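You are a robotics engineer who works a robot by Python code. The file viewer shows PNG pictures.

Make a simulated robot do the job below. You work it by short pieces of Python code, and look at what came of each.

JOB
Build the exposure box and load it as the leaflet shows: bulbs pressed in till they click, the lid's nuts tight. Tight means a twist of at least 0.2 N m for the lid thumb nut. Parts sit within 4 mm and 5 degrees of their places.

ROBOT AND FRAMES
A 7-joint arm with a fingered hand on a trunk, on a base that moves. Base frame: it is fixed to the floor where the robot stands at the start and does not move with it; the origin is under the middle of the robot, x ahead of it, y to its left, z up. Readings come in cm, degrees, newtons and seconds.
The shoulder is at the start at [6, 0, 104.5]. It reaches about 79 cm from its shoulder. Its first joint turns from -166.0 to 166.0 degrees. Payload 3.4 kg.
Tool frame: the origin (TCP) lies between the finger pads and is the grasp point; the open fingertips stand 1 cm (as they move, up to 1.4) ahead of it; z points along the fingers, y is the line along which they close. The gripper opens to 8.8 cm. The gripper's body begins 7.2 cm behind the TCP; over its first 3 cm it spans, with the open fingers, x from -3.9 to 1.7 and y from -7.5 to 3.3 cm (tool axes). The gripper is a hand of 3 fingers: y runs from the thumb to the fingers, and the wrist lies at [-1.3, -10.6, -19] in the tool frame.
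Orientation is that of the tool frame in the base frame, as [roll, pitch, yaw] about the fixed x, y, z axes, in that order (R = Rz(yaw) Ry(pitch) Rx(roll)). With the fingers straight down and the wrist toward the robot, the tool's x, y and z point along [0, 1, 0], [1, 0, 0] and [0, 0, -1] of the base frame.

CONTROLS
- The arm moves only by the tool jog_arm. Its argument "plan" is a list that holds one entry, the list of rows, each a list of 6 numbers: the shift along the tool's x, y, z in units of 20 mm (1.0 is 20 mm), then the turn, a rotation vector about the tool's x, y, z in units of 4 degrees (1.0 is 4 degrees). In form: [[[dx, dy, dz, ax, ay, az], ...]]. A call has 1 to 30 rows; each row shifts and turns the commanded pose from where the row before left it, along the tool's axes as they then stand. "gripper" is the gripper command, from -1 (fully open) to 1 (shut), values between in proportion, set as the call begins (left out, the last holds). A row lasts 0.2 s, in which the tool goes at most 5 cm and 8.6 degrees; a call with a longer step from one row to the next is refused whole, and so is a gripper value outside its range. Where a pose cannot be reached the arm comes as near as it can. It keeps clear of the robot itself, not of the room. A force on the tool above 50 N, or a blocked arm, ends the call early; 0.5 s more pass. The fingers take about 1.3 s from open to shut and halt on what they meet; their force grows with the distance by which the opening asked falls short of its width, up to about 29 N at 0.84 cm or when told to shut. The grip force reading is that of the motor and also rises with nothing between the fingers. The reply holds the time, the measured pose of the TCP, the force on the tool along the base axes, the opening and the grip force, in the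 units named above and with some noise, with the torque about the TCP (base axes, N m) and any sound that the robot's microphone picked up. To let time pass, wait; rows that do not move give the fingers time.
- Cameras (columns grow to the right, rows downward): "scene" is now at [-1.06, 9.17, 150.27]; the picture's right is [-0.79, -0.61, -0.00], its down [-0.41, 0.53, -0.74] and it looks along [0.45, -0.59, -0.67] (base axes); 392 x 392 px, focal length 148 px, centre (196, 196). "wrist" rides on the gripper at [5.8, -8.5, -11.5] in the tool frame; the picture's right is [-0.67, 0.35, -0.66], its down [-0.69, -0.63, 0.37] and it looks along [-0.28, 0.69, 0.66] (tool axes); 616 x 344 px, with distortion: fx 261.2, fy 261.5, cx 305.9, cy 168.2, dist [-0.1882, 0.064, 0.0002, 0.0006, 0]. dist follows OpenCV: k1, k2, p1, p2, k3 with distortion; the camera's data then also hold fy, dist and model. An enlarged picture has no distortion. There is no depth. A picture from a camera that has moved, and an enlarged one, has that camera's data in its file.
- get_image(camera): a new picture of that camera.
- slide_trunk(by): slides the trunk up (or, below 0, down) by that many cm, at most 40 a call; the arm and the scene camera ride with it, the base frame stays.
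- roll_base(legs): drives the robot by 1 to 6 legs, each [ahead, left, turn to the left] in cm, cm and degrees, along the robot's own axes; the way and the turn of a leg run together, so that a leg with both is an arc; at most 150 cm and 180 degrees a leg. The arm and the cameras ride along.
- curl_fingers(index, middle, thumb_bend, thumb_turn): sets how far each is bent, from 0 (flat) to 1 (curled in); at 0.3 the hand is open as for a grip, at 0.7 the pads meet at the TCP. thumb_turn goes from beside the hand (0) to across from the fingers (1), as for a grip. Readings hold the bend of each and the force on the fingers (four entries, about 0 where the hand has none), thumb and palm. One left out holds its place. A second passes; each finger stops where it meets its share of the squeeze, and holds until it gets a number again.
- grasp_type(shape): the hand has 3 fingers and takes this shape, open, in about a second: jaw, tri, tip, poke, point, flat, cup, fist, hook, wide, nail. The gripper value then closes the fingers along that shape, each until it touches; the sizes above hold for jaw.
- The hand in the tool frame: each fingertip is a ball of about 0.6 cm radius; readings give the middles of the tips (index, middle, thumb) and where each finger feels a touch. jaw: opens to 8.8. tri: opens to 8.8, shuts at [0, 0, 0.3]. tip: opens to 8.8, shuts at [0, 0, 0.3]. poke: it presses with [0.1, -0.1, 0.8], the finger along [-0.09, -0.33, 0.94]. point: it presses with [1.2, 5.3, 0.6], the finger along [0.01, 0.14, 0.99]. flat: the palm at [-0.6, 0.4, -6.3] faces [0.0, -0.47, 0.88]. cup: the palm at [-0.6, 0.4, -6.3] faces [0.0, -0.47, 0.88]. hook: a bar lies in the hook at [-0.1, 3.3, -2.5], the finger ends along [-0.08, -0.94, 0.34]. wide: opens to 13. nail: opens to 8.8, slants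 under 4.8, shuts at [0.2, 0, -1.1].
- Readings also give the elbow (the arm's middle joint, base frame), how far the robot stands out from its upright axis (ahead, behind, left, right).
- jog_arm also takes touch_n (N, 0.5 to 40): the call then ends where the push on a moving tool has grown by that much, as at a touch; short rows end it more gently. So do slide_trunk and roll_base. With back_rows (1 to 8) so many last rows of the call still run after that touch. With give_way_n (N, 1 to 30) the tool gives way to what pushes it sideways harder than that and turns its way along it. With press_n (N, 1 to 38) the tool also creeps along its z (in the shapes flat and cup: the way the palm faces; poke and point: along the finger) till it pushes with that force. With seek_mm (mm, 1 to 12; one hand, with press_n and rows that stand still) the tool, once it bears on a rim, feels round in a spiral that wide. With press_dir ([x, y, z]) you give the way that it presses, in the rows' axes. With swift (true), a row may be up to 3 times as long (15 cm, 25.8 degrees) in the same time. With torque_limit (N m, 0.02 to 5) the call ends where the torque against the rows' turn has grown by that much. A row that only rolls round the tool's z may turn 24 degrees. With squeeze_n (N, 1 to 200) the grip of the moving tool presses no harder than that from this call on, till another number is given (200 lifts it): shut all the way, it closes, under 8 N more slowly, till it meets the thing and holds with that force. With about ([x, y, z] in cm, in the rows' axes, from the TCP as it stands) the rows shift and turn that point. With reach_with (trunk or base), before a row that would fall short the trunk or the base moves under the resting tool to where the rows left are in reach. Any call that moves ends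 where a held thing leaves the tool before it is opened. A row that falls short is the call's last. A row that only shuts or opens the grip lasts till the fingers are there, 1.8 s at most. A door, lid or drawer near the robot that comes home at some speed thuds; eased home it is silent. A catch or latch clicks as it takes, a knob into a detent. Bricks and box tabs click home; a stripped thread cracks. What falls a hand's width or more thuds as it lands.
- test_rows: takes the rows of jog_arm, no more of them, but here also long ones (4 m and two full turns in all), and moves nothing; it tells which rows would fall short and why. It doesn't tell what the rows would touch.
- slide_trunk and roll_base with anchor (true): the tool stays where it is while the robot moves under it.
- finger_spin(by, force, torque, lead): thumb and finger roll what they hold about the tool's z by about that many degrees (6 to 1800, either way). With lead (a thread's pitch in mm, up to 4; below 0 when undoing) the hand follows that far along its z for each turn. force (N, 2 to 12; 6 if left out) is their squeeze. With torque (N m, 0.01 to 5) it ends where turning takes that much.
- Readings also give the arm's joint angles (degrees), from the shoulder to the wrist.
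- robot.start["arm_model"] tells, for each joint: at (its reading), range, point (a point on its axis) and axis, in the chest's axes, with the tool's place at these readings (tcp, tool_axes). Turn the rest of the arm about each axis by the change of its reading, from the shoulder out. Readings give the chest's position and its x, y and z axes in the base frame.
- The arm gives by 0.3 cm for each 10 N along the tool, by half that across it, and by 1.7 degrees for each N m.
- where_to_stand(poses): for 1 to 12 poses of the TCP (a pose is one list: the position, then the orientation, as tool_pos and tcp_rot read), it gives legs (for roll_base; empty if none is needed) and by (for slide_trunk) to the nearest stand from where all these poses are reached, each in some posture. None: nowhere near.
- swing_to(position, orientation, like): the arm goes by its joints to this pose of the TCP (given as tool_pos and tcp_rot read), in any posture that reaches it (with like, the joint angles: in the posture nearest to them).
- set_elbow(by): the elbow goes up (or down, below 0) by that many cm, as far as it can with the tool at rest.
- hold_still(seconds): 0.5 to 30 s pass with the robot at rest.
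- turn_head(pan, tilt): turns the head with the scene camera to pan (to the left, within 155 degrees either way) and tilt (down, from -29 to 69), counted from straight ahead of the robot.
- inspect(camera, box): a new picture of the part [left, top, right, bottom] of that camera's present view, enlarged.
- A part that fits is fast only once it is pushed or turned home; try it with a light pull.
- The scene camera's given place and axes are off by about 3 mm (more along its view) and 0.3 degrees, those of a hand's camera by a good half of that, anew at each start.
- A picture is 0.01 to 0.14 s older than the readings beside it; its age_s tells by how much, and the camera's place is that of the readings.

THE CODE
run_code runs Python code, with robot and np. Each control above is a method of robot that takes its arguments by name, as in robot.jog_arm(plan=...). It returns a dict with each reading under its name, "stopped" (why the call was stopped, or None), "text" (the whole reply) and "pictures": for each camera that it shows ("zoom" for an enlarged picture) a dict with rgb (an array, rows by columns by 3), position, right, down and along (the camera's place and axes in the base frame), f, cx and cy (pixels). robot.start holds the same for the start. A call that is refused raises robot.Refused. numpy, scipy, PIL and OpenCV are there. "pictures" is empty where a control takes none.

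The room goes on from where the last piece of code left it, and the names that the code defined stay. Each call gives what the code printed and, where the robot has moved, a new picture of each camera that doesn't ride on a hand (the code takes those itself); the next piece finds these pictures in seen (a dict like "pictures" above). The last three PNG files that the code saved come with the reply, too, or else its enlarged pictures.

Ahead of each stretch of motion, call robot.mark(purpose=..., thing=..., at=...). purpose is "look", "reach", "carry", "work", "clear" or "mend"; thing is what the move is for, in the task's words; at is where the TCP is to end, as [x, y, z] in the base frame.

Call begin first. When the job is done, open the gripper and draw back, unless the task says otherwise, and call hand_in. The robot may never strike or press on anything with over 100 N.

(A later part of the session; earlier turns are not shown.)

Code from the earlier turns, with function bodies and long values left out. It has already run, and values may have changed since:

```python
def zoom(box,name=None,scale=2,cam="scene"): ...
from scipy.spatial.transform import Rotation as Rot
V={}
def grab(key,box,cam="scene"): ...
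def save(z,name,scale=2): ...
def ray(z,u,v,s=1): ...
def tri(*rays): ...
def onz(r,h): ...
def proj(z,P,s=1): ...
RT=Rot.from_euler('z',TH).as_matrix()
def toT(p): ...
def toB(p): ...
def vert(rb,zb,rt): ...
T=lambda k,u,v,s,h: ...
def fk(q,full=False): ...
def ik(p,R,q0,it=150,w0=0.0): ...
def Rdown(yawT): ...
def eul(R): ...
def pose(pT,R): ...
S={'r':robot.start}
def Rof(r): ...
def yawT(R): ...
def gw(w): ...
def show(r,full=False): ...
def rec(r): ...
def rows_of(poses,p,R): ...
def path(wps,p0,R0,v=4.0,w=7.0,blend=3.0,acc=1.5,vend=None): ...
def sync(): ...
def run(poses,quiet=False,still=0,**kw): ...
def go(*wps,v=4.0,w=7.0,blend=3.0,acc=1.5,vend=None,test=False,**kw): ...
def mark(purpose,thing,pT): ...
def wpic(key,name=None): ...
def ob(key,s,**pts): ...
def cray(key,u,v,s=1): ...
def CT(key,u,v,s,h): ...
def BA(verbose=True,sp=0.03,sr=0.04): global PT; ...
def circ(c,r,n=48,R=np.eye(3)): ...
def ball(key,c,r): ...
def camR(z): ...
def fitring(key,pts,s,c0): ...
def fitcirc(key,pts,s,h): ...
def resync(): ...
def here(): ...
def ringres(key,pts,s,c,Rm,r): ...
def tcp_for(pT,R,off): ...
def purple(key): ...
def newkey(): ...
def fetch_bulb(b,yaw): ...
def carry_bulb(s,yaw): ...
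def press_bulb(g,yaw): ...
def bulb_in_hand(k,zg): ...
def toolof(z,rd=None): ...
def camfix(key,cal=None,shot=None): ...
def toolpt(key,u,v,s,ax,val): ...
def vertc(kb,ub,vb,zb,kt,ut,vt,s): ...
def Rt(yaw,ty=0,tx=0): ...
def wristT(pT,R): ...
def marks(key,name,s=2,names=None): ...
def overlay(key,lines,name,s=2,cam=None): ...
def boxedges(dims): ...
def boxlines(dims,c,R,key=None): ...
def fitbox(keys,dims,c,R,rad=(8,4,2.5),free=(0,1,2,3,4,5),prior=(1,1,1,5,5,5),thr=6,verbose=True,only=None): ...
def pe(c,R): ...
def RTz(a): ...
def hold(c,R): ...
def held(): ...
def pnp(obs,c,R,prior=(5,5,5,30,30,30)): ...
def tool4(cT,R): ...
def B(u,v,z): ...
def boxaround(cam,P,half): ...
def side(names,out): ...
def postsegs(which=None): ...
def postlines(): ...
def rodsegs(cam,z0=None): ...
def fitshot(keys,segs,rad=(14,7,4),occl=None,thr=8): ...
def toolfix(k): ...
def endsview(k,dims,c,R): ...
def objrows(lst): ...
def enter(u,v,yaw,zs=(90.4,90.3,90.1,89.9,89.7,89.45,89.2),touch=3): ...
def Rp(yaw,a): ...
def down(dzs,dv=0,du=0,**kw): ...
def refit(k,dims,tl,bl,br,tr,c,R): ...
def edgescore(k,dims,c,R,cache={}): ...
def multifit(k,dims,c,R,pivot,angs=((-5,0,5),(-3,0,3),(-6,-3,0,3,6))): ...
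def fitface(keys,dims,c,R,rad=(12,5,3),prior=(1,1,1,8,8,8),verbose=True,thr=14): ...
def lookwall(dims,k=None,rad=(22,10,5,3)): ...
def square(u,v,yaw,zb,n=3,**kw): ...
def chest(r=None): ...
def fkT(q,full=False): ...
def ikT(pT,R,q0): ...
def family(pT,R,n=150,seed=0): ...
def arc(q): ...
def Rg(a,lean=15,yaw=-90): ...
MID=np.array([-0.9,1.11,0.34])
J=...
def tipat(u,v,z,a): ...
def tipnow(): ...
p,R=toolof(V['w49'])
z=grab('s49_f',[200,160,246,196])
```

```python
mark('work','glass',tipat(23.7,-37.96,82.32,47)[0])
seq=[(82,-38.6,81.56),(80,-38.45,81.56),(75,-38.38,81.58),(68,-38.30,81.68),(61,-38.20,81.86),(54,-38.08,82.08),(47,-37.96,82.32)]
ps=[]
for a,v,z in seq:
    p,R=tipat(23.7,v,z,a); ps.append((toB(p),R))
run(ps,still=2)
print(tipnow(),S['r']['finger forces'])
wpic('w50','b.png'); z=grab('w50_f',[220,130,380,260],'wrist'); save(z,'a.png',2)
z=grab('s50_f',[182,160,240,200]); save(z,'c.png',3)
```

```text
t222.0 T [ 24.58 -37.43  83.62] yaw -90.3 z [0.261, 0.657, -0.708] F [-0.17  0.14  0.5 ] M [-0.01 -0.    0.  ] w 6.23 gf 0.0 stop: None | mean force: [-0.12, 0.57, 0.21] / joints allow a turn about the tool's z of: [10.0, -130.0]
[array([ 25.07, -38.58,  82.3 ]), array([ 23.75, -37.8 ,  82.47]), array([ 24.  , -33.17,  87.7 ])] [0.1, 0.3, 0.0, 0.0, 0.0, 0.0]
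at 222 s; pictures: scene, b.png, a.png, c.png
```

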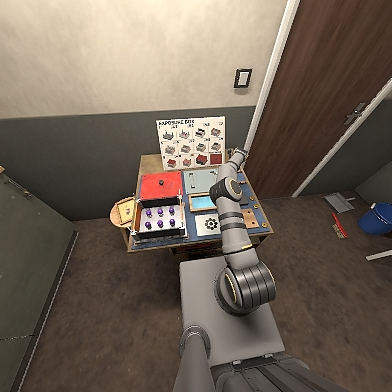

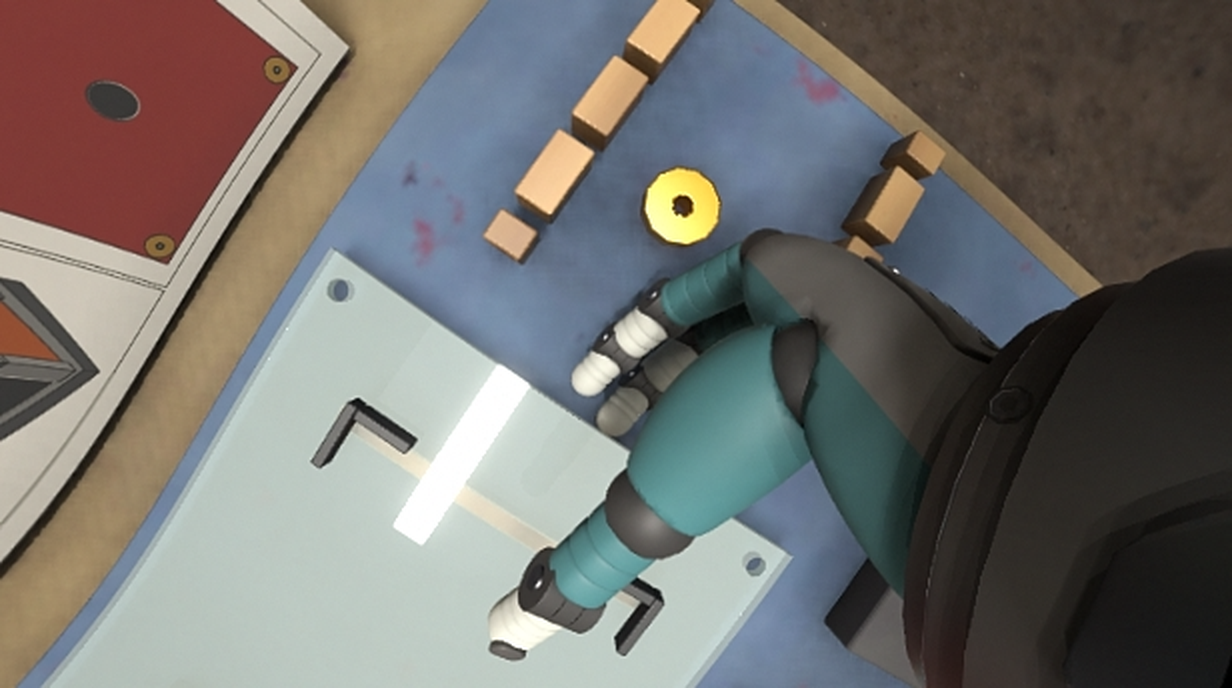

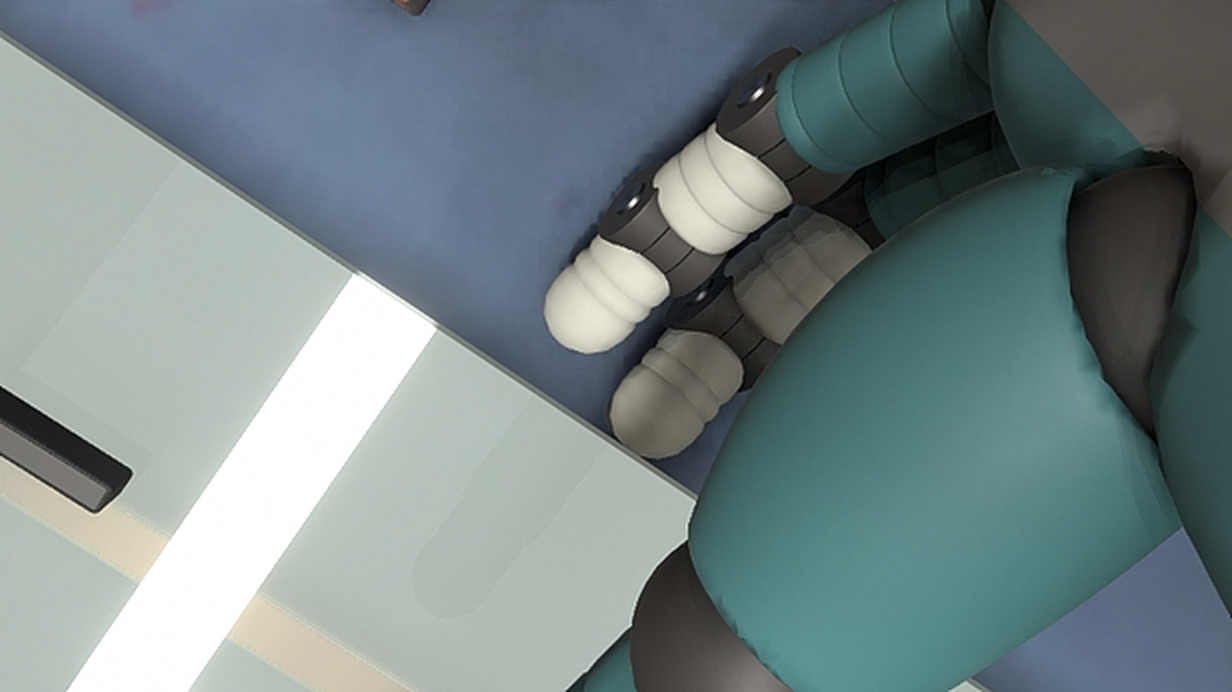

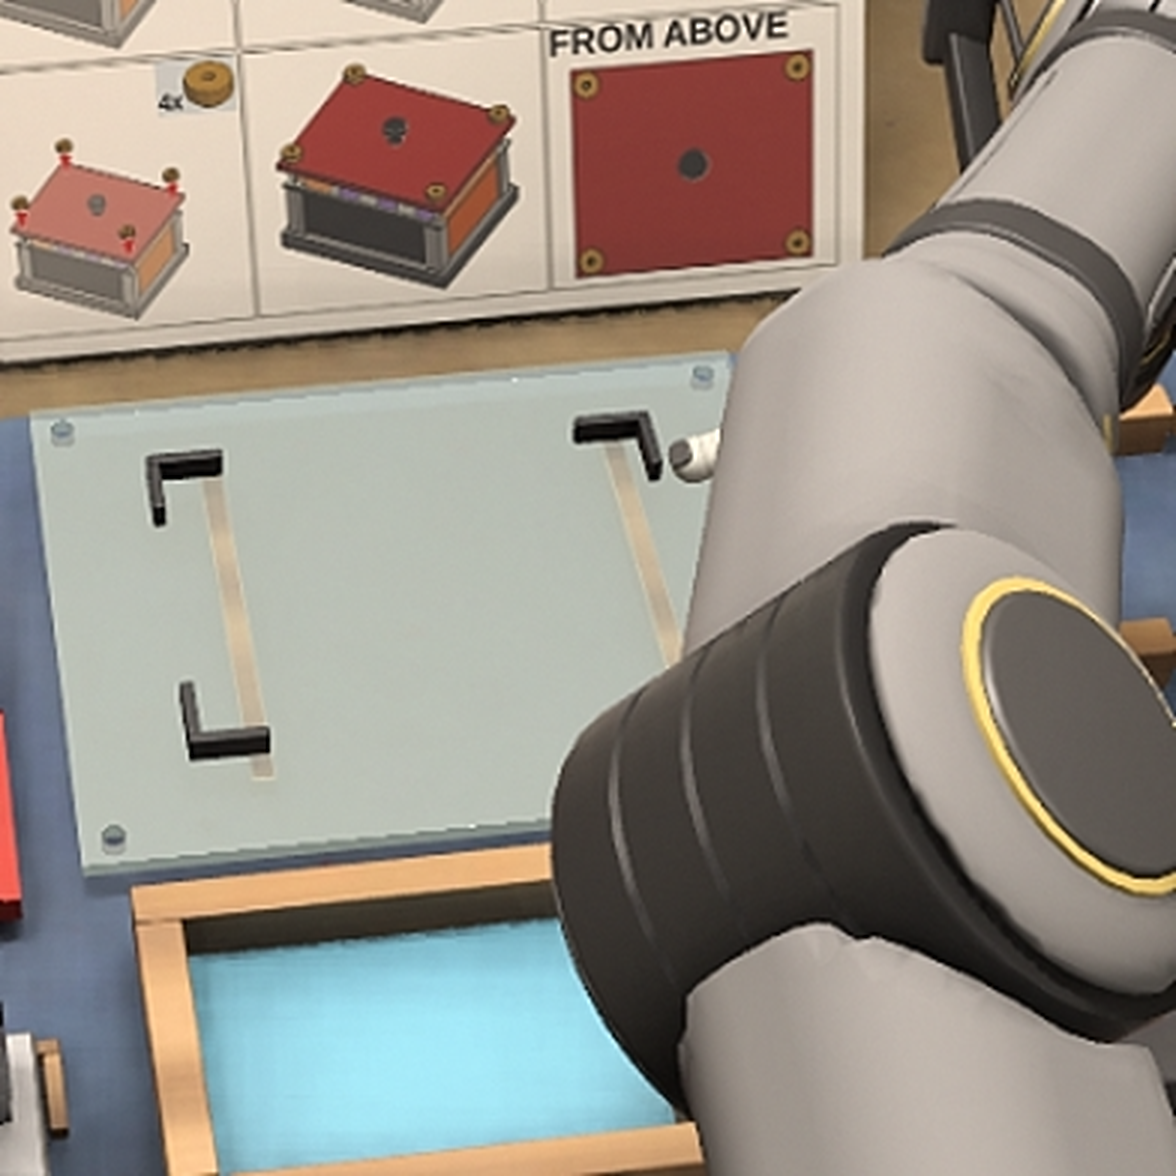

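```python
gC=toB((24.92,-26.38,82.08)); gR=RTz(0.1)
H=dict(FL=(8.52,10.51,0),FR=(8.52,-10.51,0),NL=(-8.52,10.51,0),NR=(-8.52,-10.51,0))
K=dict(FL=(9.5,11.5,0),FR=(9.5,-11.5,0),NL=(-9.5,11.5,0),NR=(-9.5,-11.5,0))
def gshow(c,R):
    print('c',toT(c).round(2),'rot',Rot.from_matrix(RT.T@R).as_rotvec(degrees=True).round(2),{k:toT(c+R@np.array(v)).round(2).tolist() for k,v in H.items()})
c,R=pnp([('s50_f',31,411,3,K['FL']),('s50_f',62,429,3,H['FL']),('s50_f',113,835,3,H['NL']),('s50_f',83,866,3,K['NL']),('s50_f',703,373,3,H['FR']),('s50_f',728,351,3,K['FR']),
 ('w50',333,248,2,K['FR']),('w50',341,291,2,H['FR']),('w50',791,557,2,K['NR']),('w50',754,564,2,H['NR'])],gC,gR)
gshow(c,R)
print(S['r']['text'])
print(CT('w50_f',660,400,2,82.4),CT('w50_f',0,32,2,82.08),CT('w50_f',697,494,2,82.08),CT('w50_f',697,494,2,83))
```

```text
pnp res 1.24
c [ 24.96 -25.73  82.01] rot [ 0.07 -0.23 -0.23] {'FL': [33.52, -15.26, 82.05], 'FR': [33.44, -36.28, 82.03], 'NL': [16.48, -15.19, 81.99], 'NR': [16.4, -36.21, 81.96]}
time: 222.0
tool_pos: [63.62, -51.39, 83.62]
tcp_rot: [-136.1, -10.9, -35.0]
contact_force: [-0.1, 0.2, 0.5]
mean force: [-0.12, 0.57, 0.21]
ft_torque: [-0.01, 0.0, 0.0]
grip_width: 6.23
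gripper_force: 0.0
shape: fingers
bend: [0.6, 0.65, 0.12, 1.0]
finger forces: [0.1, 0.3, 0.0, 0.0, 0.0, 0.0]
fingertips: [[0.43, 1.74, 0.31], [-0.95, 1.06, 0.35], [-0.56, -5.9, -0.24]]
joint angles: [-7.0, 73.1, -55.2, 52.2, 66.0, 68.7, 61.3]
elbow: [38.41, -28.14, 109.74]
joints allow a turn about the tool's z of: [10.0, -130.0]
trunk travel left (down, up): [-51.7, 7.3]
robot x, y, heading: [9.34, -15.24, -24.4]
stands out: [68.6, 26.8, 27.7, 28.1]
chest position: [9.16, -15.49, 104.13]
chest axes: [[0.9123, -0.4095, -0.0002], [0.4095, 0.9123, -0.0004], [0.0003, 0.0003, 1.0]]
head pan, tilt: [-8.0, 52.0]
[ 23.84 -38.01  82.4 ] [ 32.87 -37.23  82.08] [ 22.7  -37.26  82.08] [ 22.94 -37.39  83.  ]
at 222 s; pictures: none, as the robot has not moved
```

```python
z=grab('w50_r',[225,40,375,140],'wrist'); save(z,'a.png',2)
z=grab('w50_n',[380,50,500,150],'wrist'); save(z,'b.png',2)
save(V['s60_g'],'c.png',3)
```

```text
at 222 s; pictures: a.png, b.png, c.png
```

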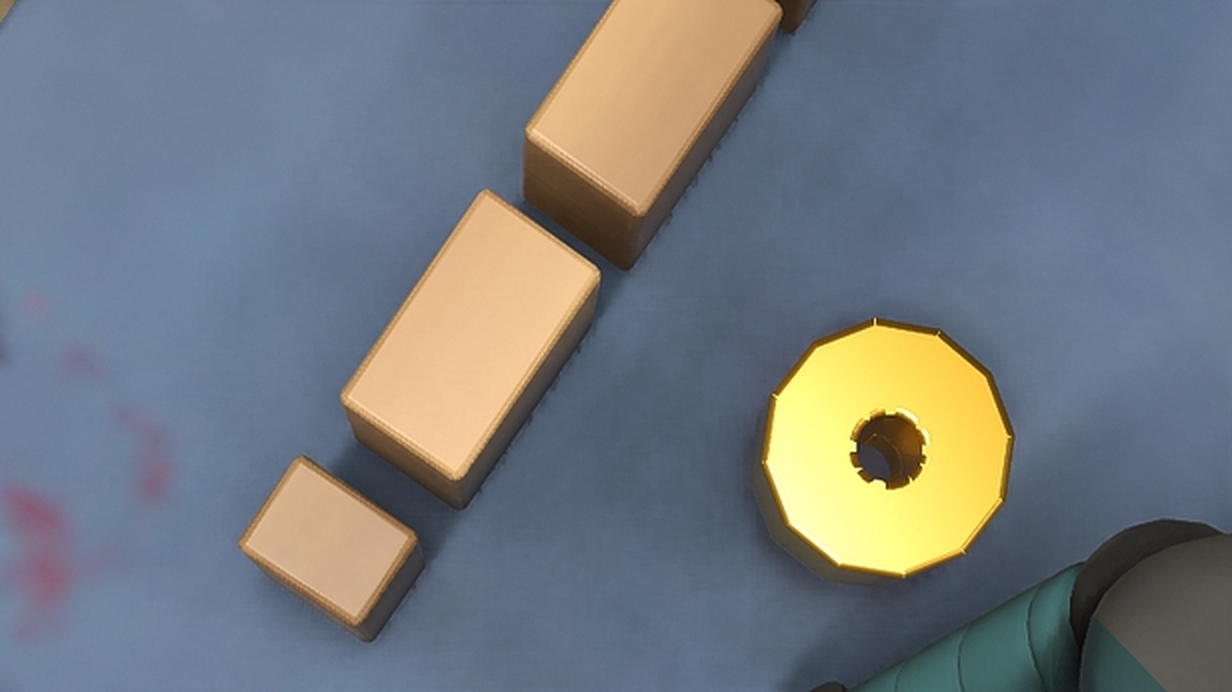

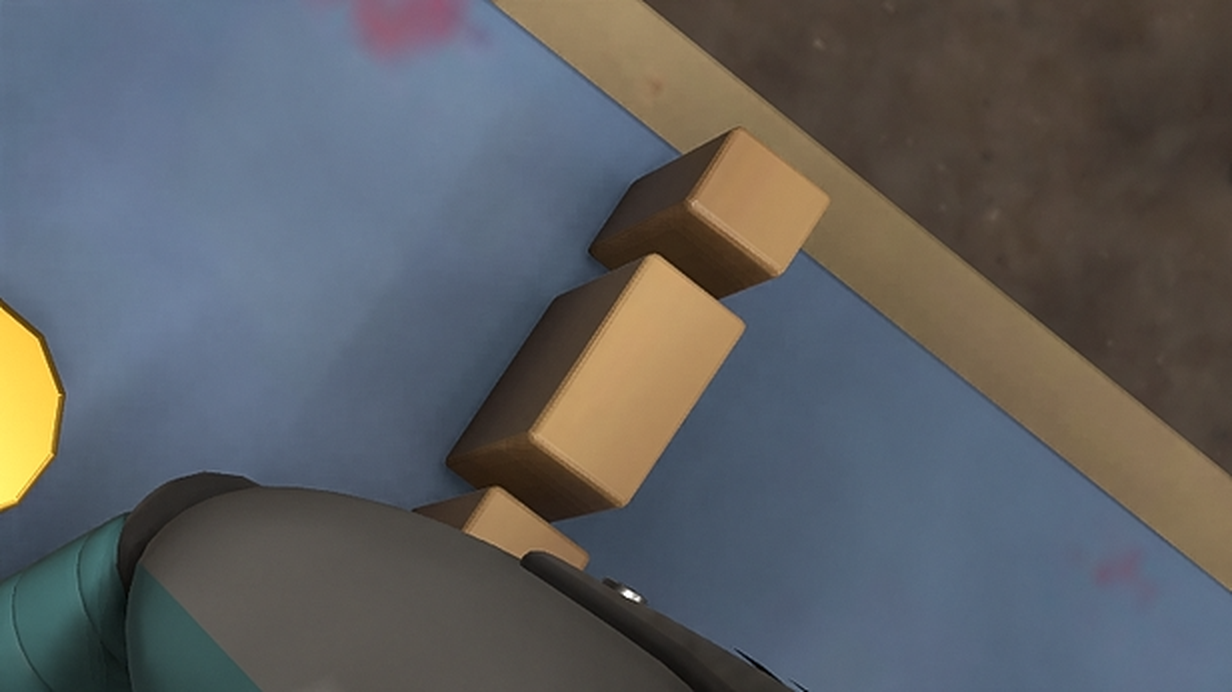

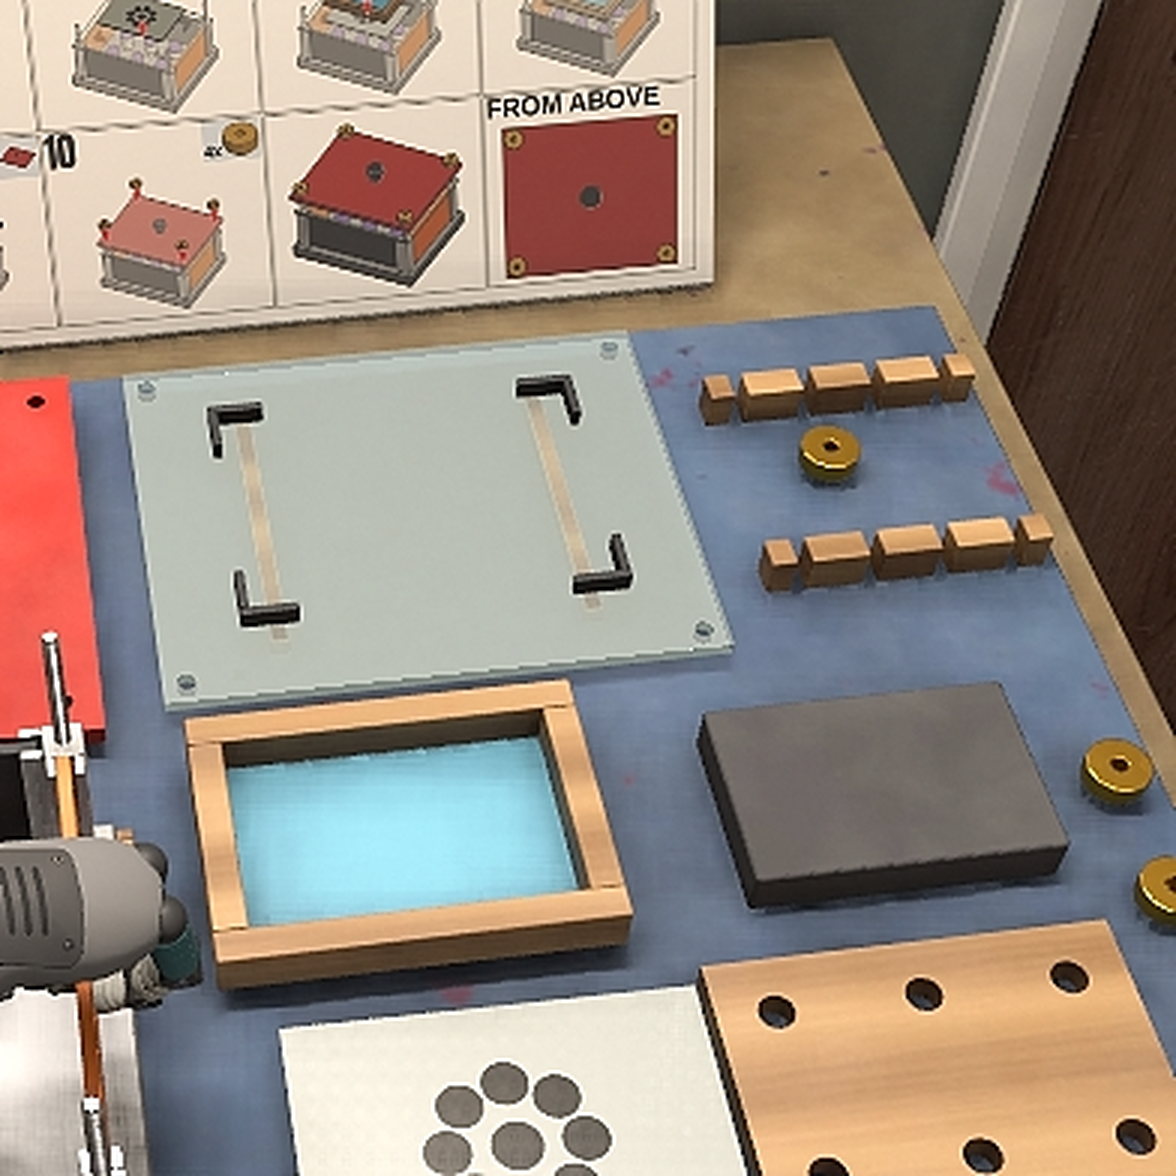

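```python
def T3(*a):
    p,e=tri(*[cray(*x) for x in a]); return toT(p).round(2),e
print(T3(('w50_r',238,544,2),('w48_f',96,222,2),('s60_g',699,378,3)))
print(T3(('w50_r',361,624,2),('w48_f',176,275,2),('s60_g',708,396,3)))
print(T3(('w50_r',418,537,2),('w48_f',216,222,2),('s60_g',735,393,3)))
print(T3(('w50_r',301,455,2),('w48_f',140,171,2),('s60_g',725,375,3)))
print('foot',CT('w50_r',370,642,2,80.75),CT('w48_f',158,319,2,80.75))
for h in (82.55,82.75): print('near first block',[CT('s60_g',u,v,3,h).round(2) for u,v in ((758,542),(786,540),(799,560),(770,564))])
print('nut',CT('w50_r',890,448,2,82.24))
print('spacers',[CT('s50_f',u,v,3,81.57).round(2) for u,v in ((253,778),(274,776),(204,482),(222,480),(603,445),(622,443))])
print('bracket NR',[CT('w50',u,v,2,82.98).round(2) for u,v in ((661,600),(638,585),(624,652))])
gC,gR=c,R
```

```text
(array([ 30.39, -40.26,  82.6 ]), np.float64(0.12))
(array([ 29.05, -40.27,  82.73]), np.float64(0.08))
(array([ 29.05, -41.34,  82.76]), np.float64(0.06))
(array([ 30.37, -41.33,  82.66]), np.float64(0.06))
foot [ 29.13 -40.28  80.75] [ 29.04 -40.47  80.75]
near first block [array([ 20.4 , -40.13,  82.55]), array([ 20.36, -41.31,  82.55]), array([ 19.19, -41.54,  82.55]), array([ 19.13, -40.29,  82.55])]
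near first block [array([ 20.22, -40.04,  82.75]), array([ 20.18, -41.23,  82.75]), array([ 19.02, -41.45,  82.75]), array([ 18.96, -40.21,  82.75])]
nut [ 25.84 -44.79  82.24]
spacers [array([ 18.5 , -19.56,  81.57]), array([ 18.5 , -20.18,  81.57]), array([ 30.99, -19.58,  81.57]), array([ 31.01, -20.16,  81.57]), array([ 31.03, -32.54,  81.57]), array([ 31.04, -33.16,  81.57])]
bracket NR [array([ 19.12, -33.72,  82.98]), array([ 20.1 , -33.78,  82.98]), array([ 19.05, -31.47,  82.98])]
at 222 s; pictures: none, as the robot has not moved
```

```python
resync()
tgt=np.array([20.55,-33.58,84.3])
mark('mend','glass',tgt-[0,0,1.1])
go(((24.0,-37.4,85.3),Rg(52)),((21.0,-34.0,85.6),Rg(85,2)),(tgt,Rg(90,0)),v=3,blend=1.5,vend=0.8,gripper=gw(2.0),still=2)
print(tipnow(),S['r']['fingertips'])
wpic('w51','b.png'); z=grab('w51_f',[220,130,380,260],'wrist'); save(z,'a.png',2)
z=grab('s51_f',[196,170,236,204]); save(z,'c.png',3)
```

```text
t224.2 T [ 20.56 -33.47  84.35] yaw -89.6 z [0.007, -0.002, -1.0] F [ 0.23  0.21 -0.2 ] M [-0.02 -0.02  0.  ] w 1.81 gf 0.0 stop: None | mean force: [-0.68, -0.09, 0.1] / joints allow a turn about the tool's z of: [20.0, -170.0]
[array([ 21.03, -35.11,  84.1 ]), array([ 19.65, -35.11,  84.03]), array([ 20.48, -31.8 ,  84.11])] [[0.46, 1.65, 0.26], [-0.92, 1.64, 0.32], [-0.07, -1.67, 0.24]]
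at 224 s; pictures: scene, b.png, a.png, c.png
```

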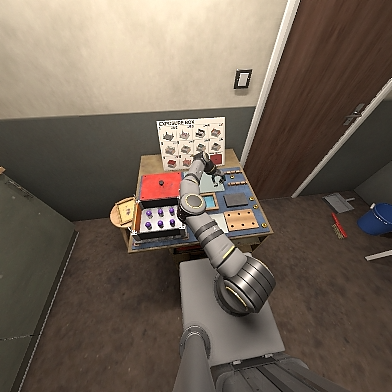

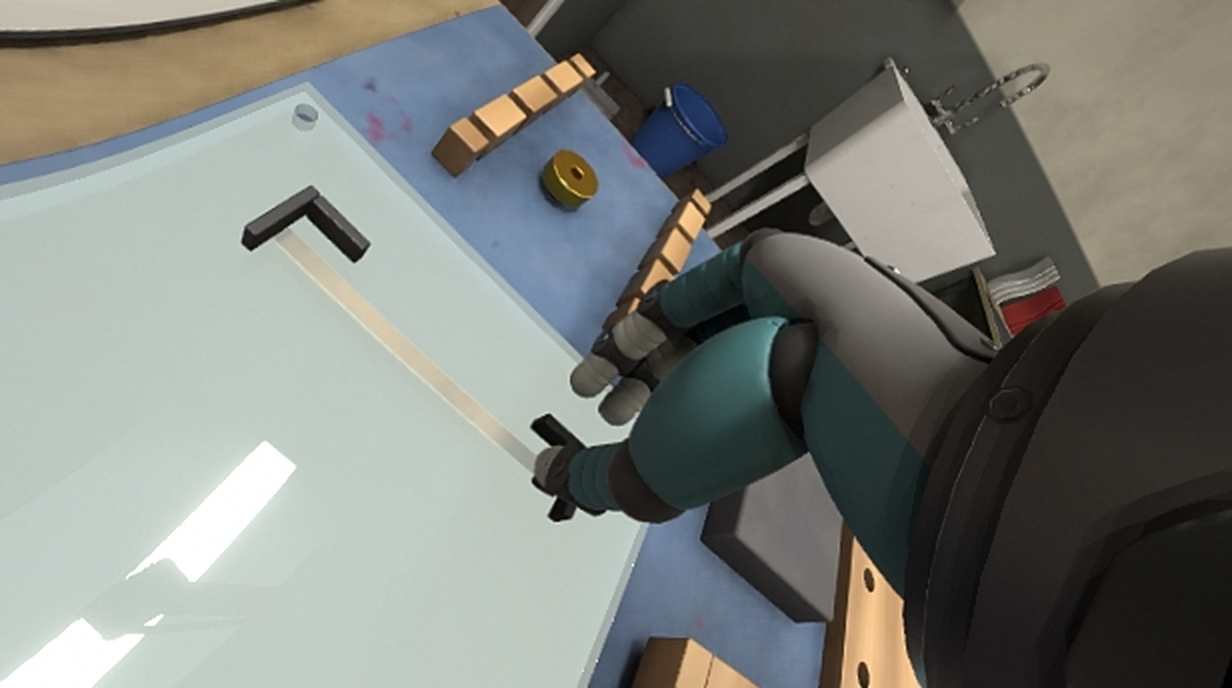

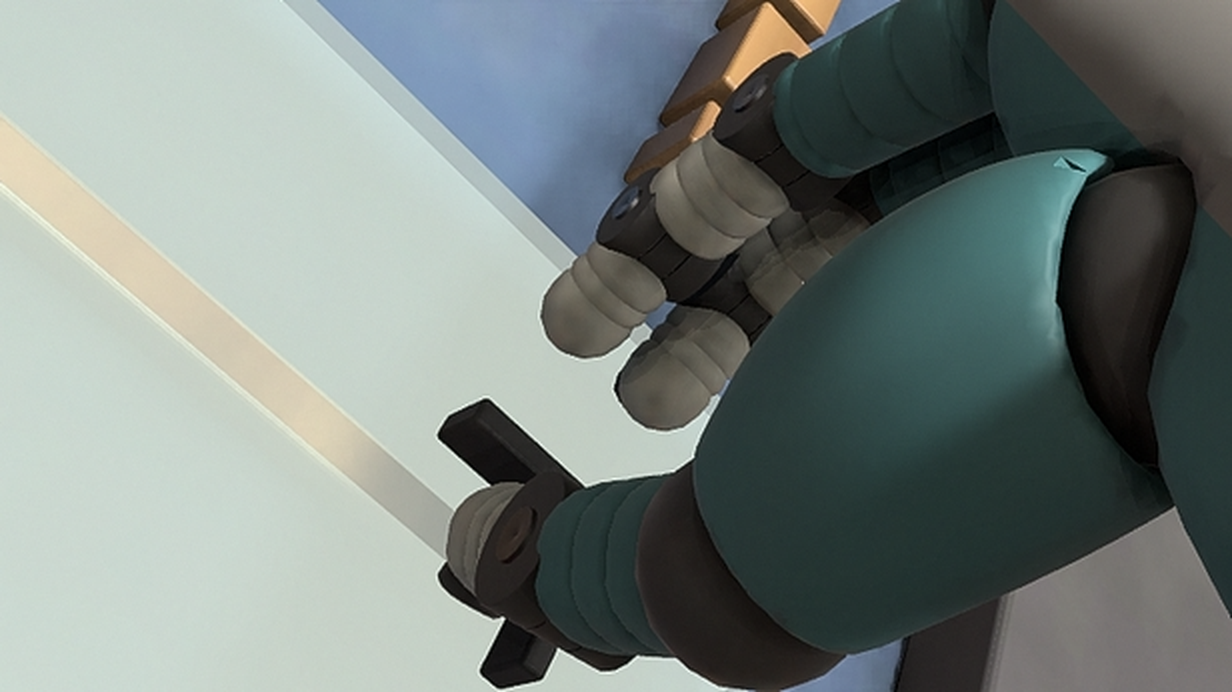

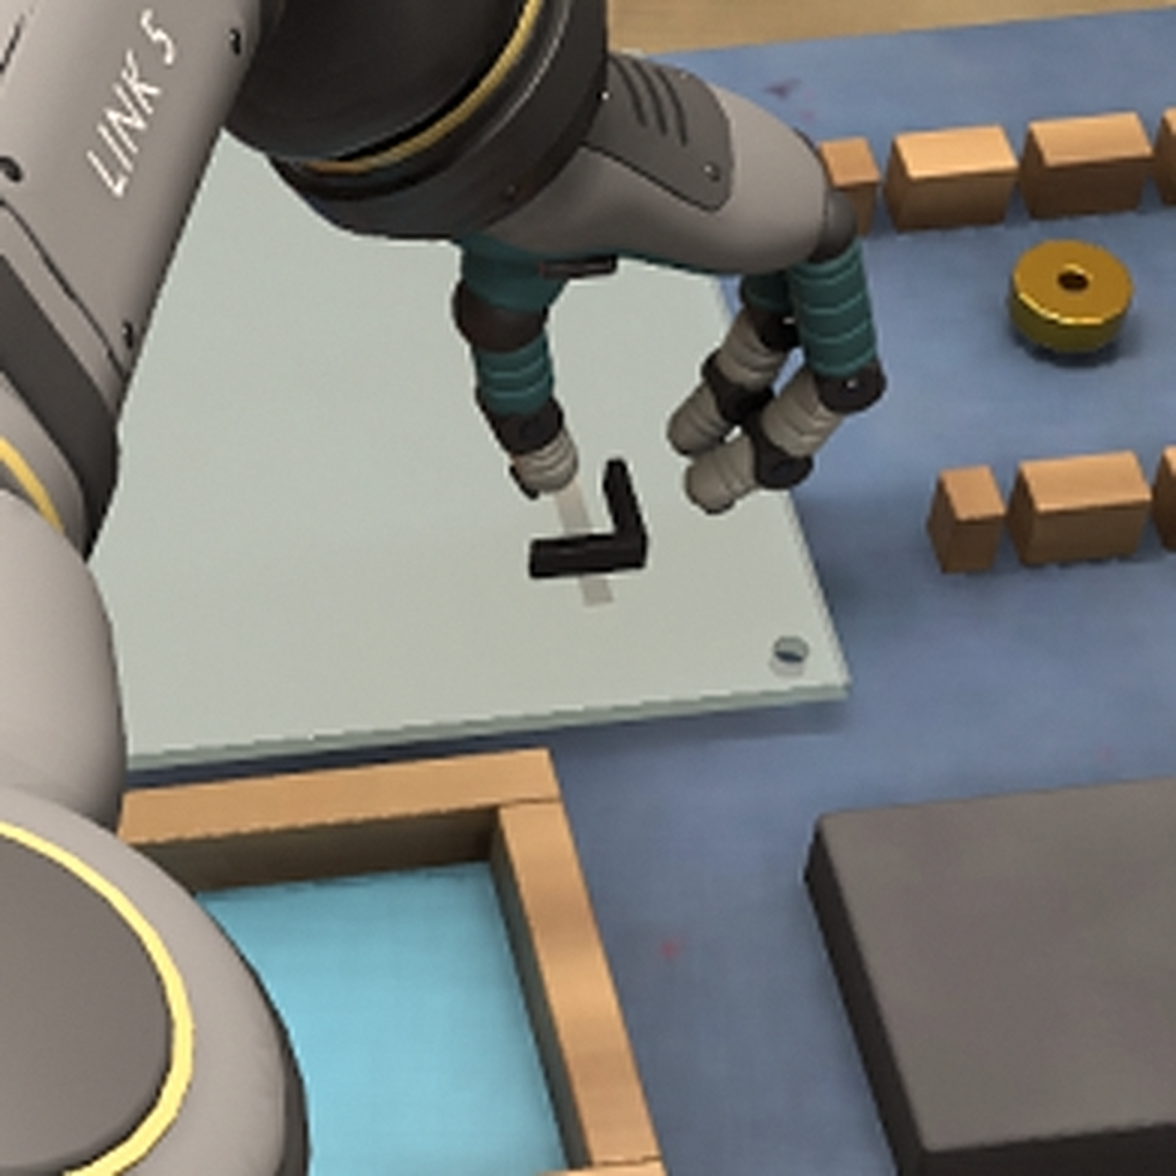

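```python
print([CT('w51_f',u,v,2,82.98).round(2) for u,v in ((438,428),(487,399))], toT(toolof(V['w51'])[0]))
down([0.5,0.9,1.15,1.22],dv=-0.05,touch_n=2.5,squeeze_n=20,still=2)
print(tipnow(),S['r']['finger forces'])
rec(robot.curl_fingers(index=0.745,middle=0.73,thumb_bend=0.745)); show(S['r'],True)
wpic('w52'); z=grab('w52_f',[220,130,380,260],'wrist'); save(z,'a.png',2)
z=grab('s52_f',[196,170,236,204]); save(z,'c.png',3)
```

```text
[array([ 21.61, -33.  ,  82.98]), array([ 21.27, -33.76,  82.98])] [ 20.55 -33.52  84.37]
t225.6 T [ 20.51 -33.58  83.39] yaw -89.6 z [0.007, 0.0, -1.0] F [-0.17  0.14  1.  ] M [0.01 0.02 0.01] w 1.81 gf 0.0 stop: stopped in row 5: the force on the tool changed by as much as was asked; the commanded pose now lies on the row's line, as far along as the tool got | touch: [-, -, [0.23, -2.03, 0.97]] / joints allow a turn about the tool's z of: [20.0, -170.0] / stopped in row 5: the force on the tool changed by as much as was asked; the commanded pose now lies on the row's line, as far along as the tool got
[array([ 20.99, -35.22,  83.13]), array([ 19.61, -35.22,  83.06]), array([ 20.43, -31.91,  83.15])] [0.1, 0.0, 0.0, 0.0, 1.5, 0.0]
time: 226.6
tool_pos: [61.5, -46.19, 83.35]
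tcp_rot: [180.0, -0.4, -24.0]
contact_force: [-0.3, 1.0, 0.4]
mean force: [-0.18, -0.1, 0.35]
ft_torque: [0.04, 0.0, -0.01]
grip_width: 0.0
gripper_force: 14.2
shape: fingers
bend: [0.71, 0.71, 0.71, 1.0]
finger forces: [9.0, 4.5, 0.1, 0.0, 14.3, 0.0]
fingertips: [[0.51, 0.54, 0.07], [-1.03, 0.56, 0.13], [0.07, -0.58, 0.19]]
touch: [[0.54, 0.12, 0.14], [-1.04, 0.12, 0.09], [0.1, -0.18, 0.24]]
joint angles: [-35.4, 84.3, -76.1, 58.9, 41.4, 69.5, 77.7]
elbow: [40.73, -15.73, 106.36]
trunk travel left (down, up): [-51.9, 7.1]
robot x, y, heading: [9.34, -15.25, -24.4]
stands out: [68.0, 26.8, 27.7, 28.1]
chest position: [9.19, -15.35, 104.57]
chest axes: [[0.9123, -0.4095, -0.0002], [0.4095, 0.9123, -0.0008], [0.0005, 0.0006, 1.0]]
head pan, tilt: [-8.0, 52.0]
at 227 s; pictures: scene, a.png, c.png
```

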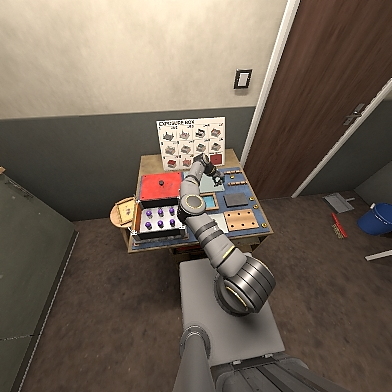

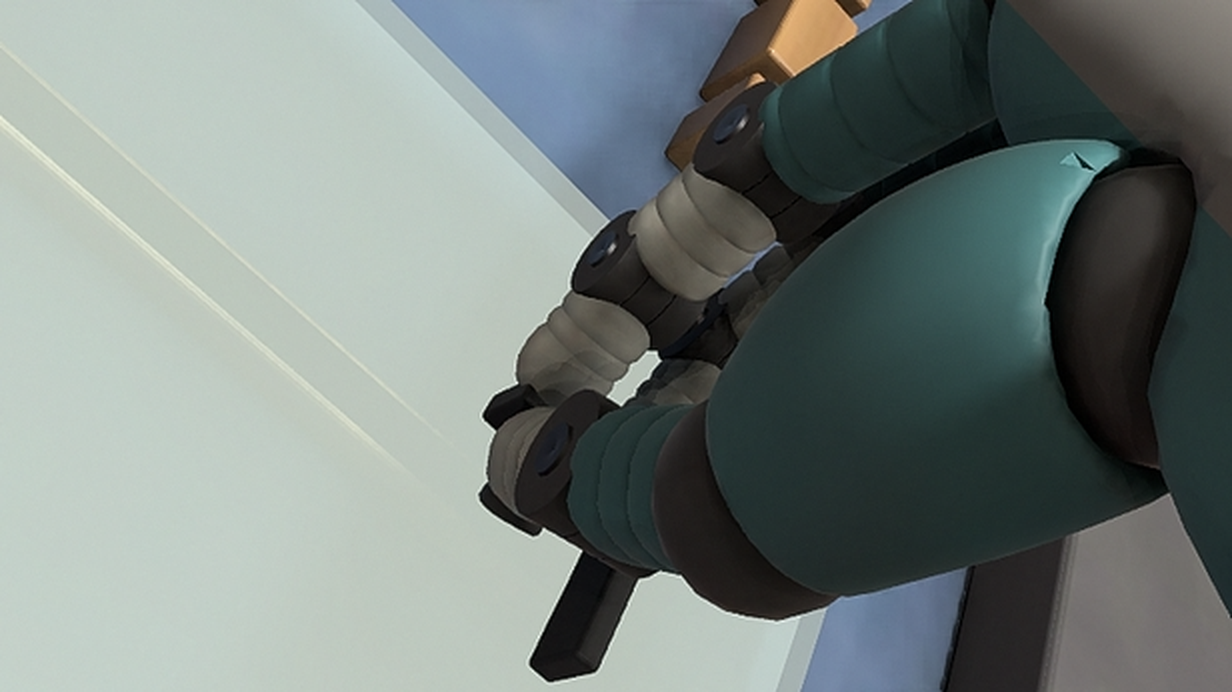

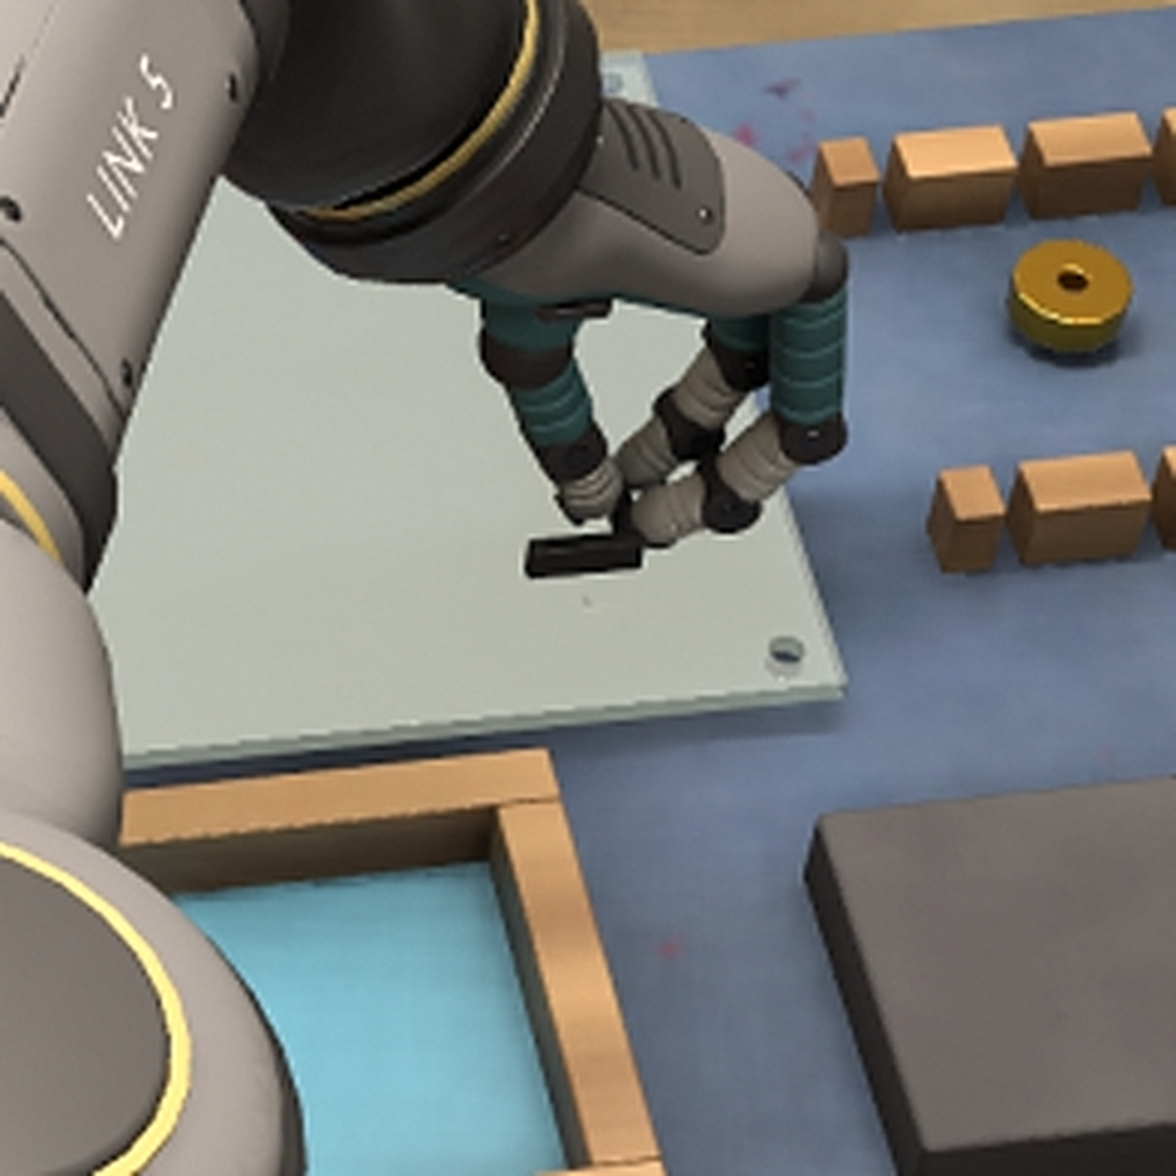

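```python
z=grab('w52_g',[255,185,315,245],'wrist'); save(z,'a.png',2)
z=grab('w52_b',[95,70,205,140],'wrist'); save(z,'b.png',2)
z=grab('s52_g',[209,180,223,194]); save(z,'c.png',3)
```

```text
at 227 s; pictures: a.png, b.png, c.png
```

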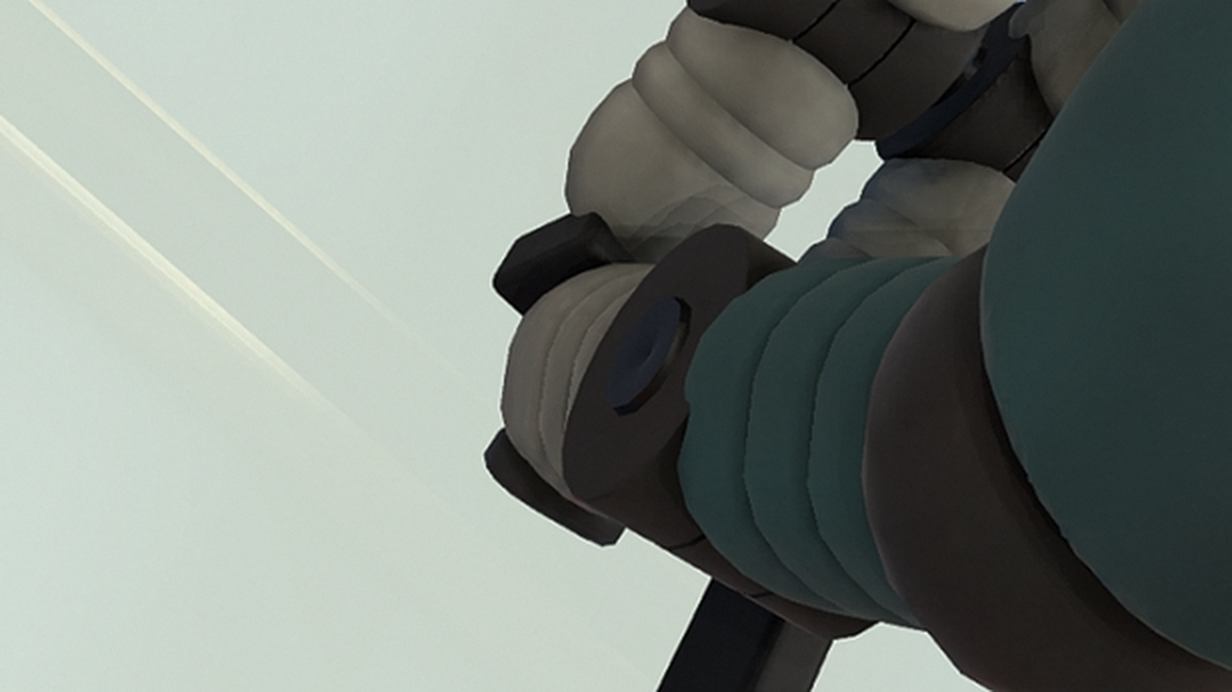

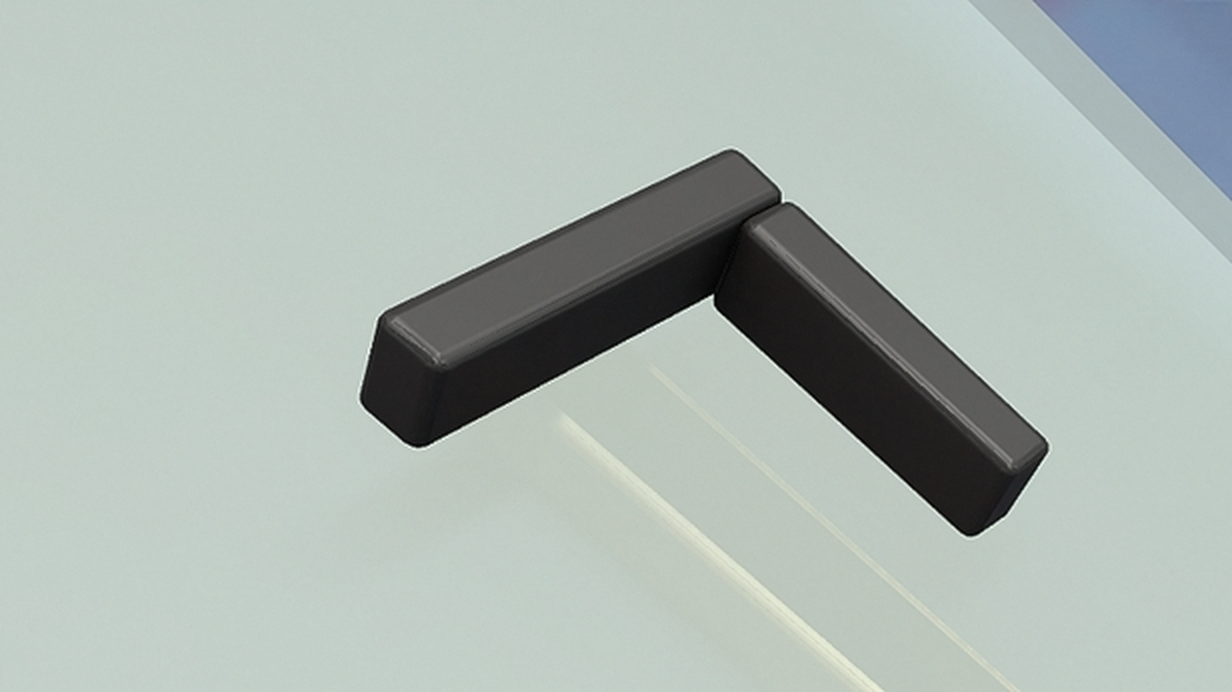

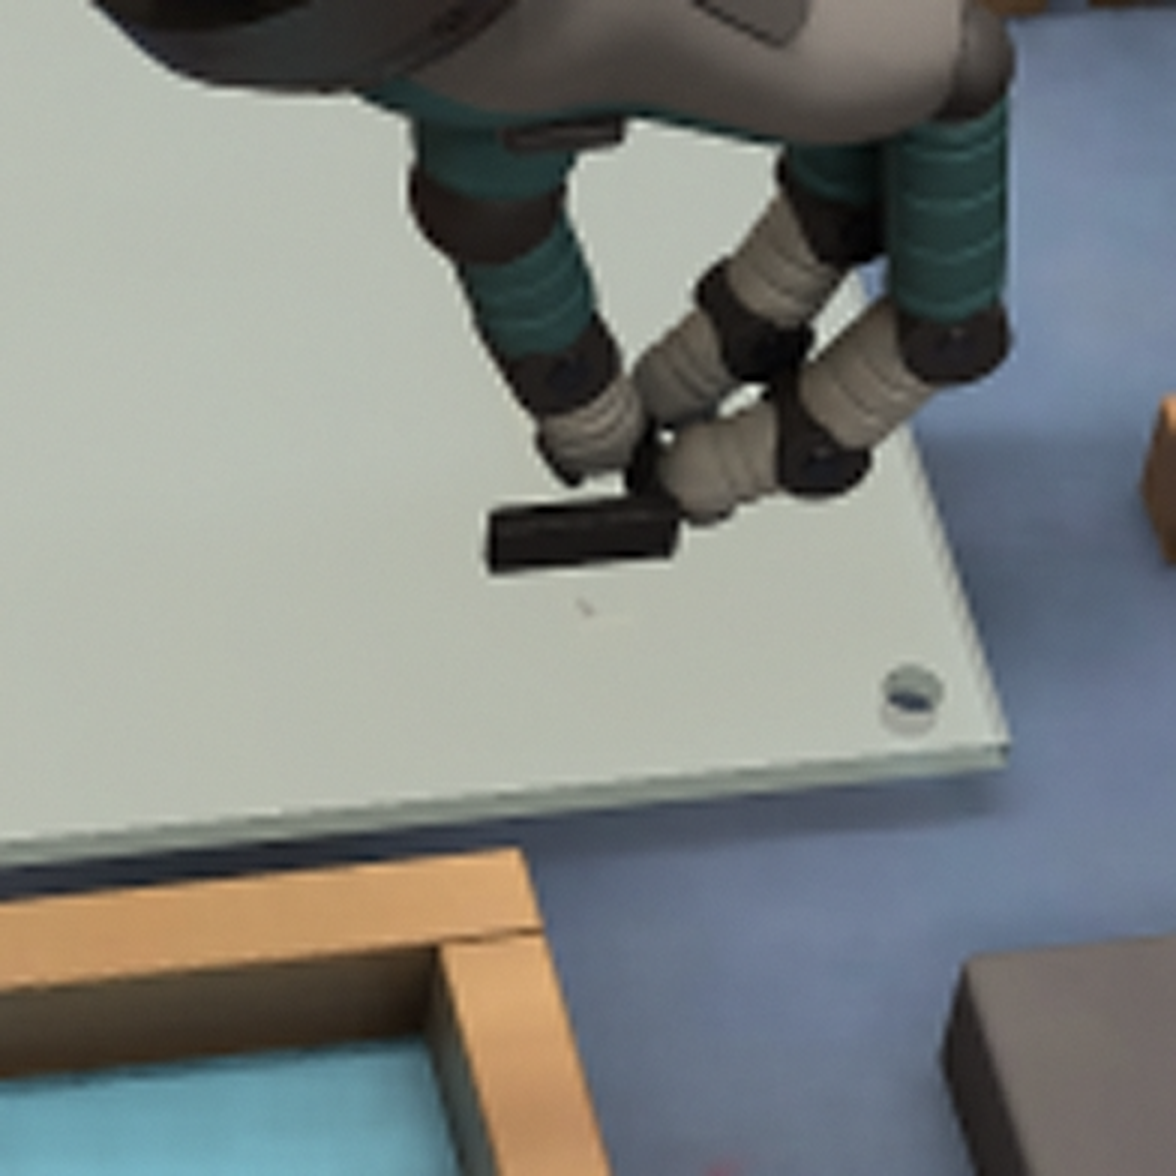

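```python
p,R=toolof(V['w52']); print(toT(p))
def vheight(key,top,bot,s,h):
    b=CT(key,*bot,s,h); o,d=cray(key,*top,s); o=toT(o); d=RT.T@d
    t=((b-o)[:2]@d[:2])/(d[:2]@d[:2]); return b.round(2),(o+t*d).round(2)
print(vheight('w52_b',(440,362),(420,449),2,82.08),vheight('w52_b',(382,315),(358,401),2,82.08),vheight('w52_b',(1015,468),(970,539),2,82.08))
print(T3(('w52_f',530,660,2),('s52_g',487,572,3)))
print('thumb nail',T3(('w52_g',486,460,2),('s52_g',578,484,3)))
print('idx',T3(('w52_g',672,175,2),('s52_g',678,385,3)))
print('leg end',CT('w52_g',590,212,2,83.0),CT('w52_g',492,283,2,82.08),CT('w52_g',530,235,2,82.08))
```

```text
[ 20.48 -33.6   83.33]
(array([ 30.62, -31.52,  82.08]), array([ 30.64, -31.51,  82.95])) (array([ 30.98, -31.5 ,  82.08]), array([ 30.98, -31.5 ,  82.93])) (array([ 28.6 , -33.51,  82.08]), array([ 28.61, -33.51,  82.96]))
(array([ 19.13, -31.5 ,  81.96]), np.float64(0.08))
thumb nail (array([ 20.58, -32.91,  81.75]), np.float64(0.03))
idx (array([ 20.98, -34.17,  83.01]), np.float64(0.01))
leg end [ 21.28 -33.62  83.  ] [ 21.2  -33.51  82.08] [ 21.15 -33.91  82.08]
at 227 s; pictures: none, as the robot has not moved
```

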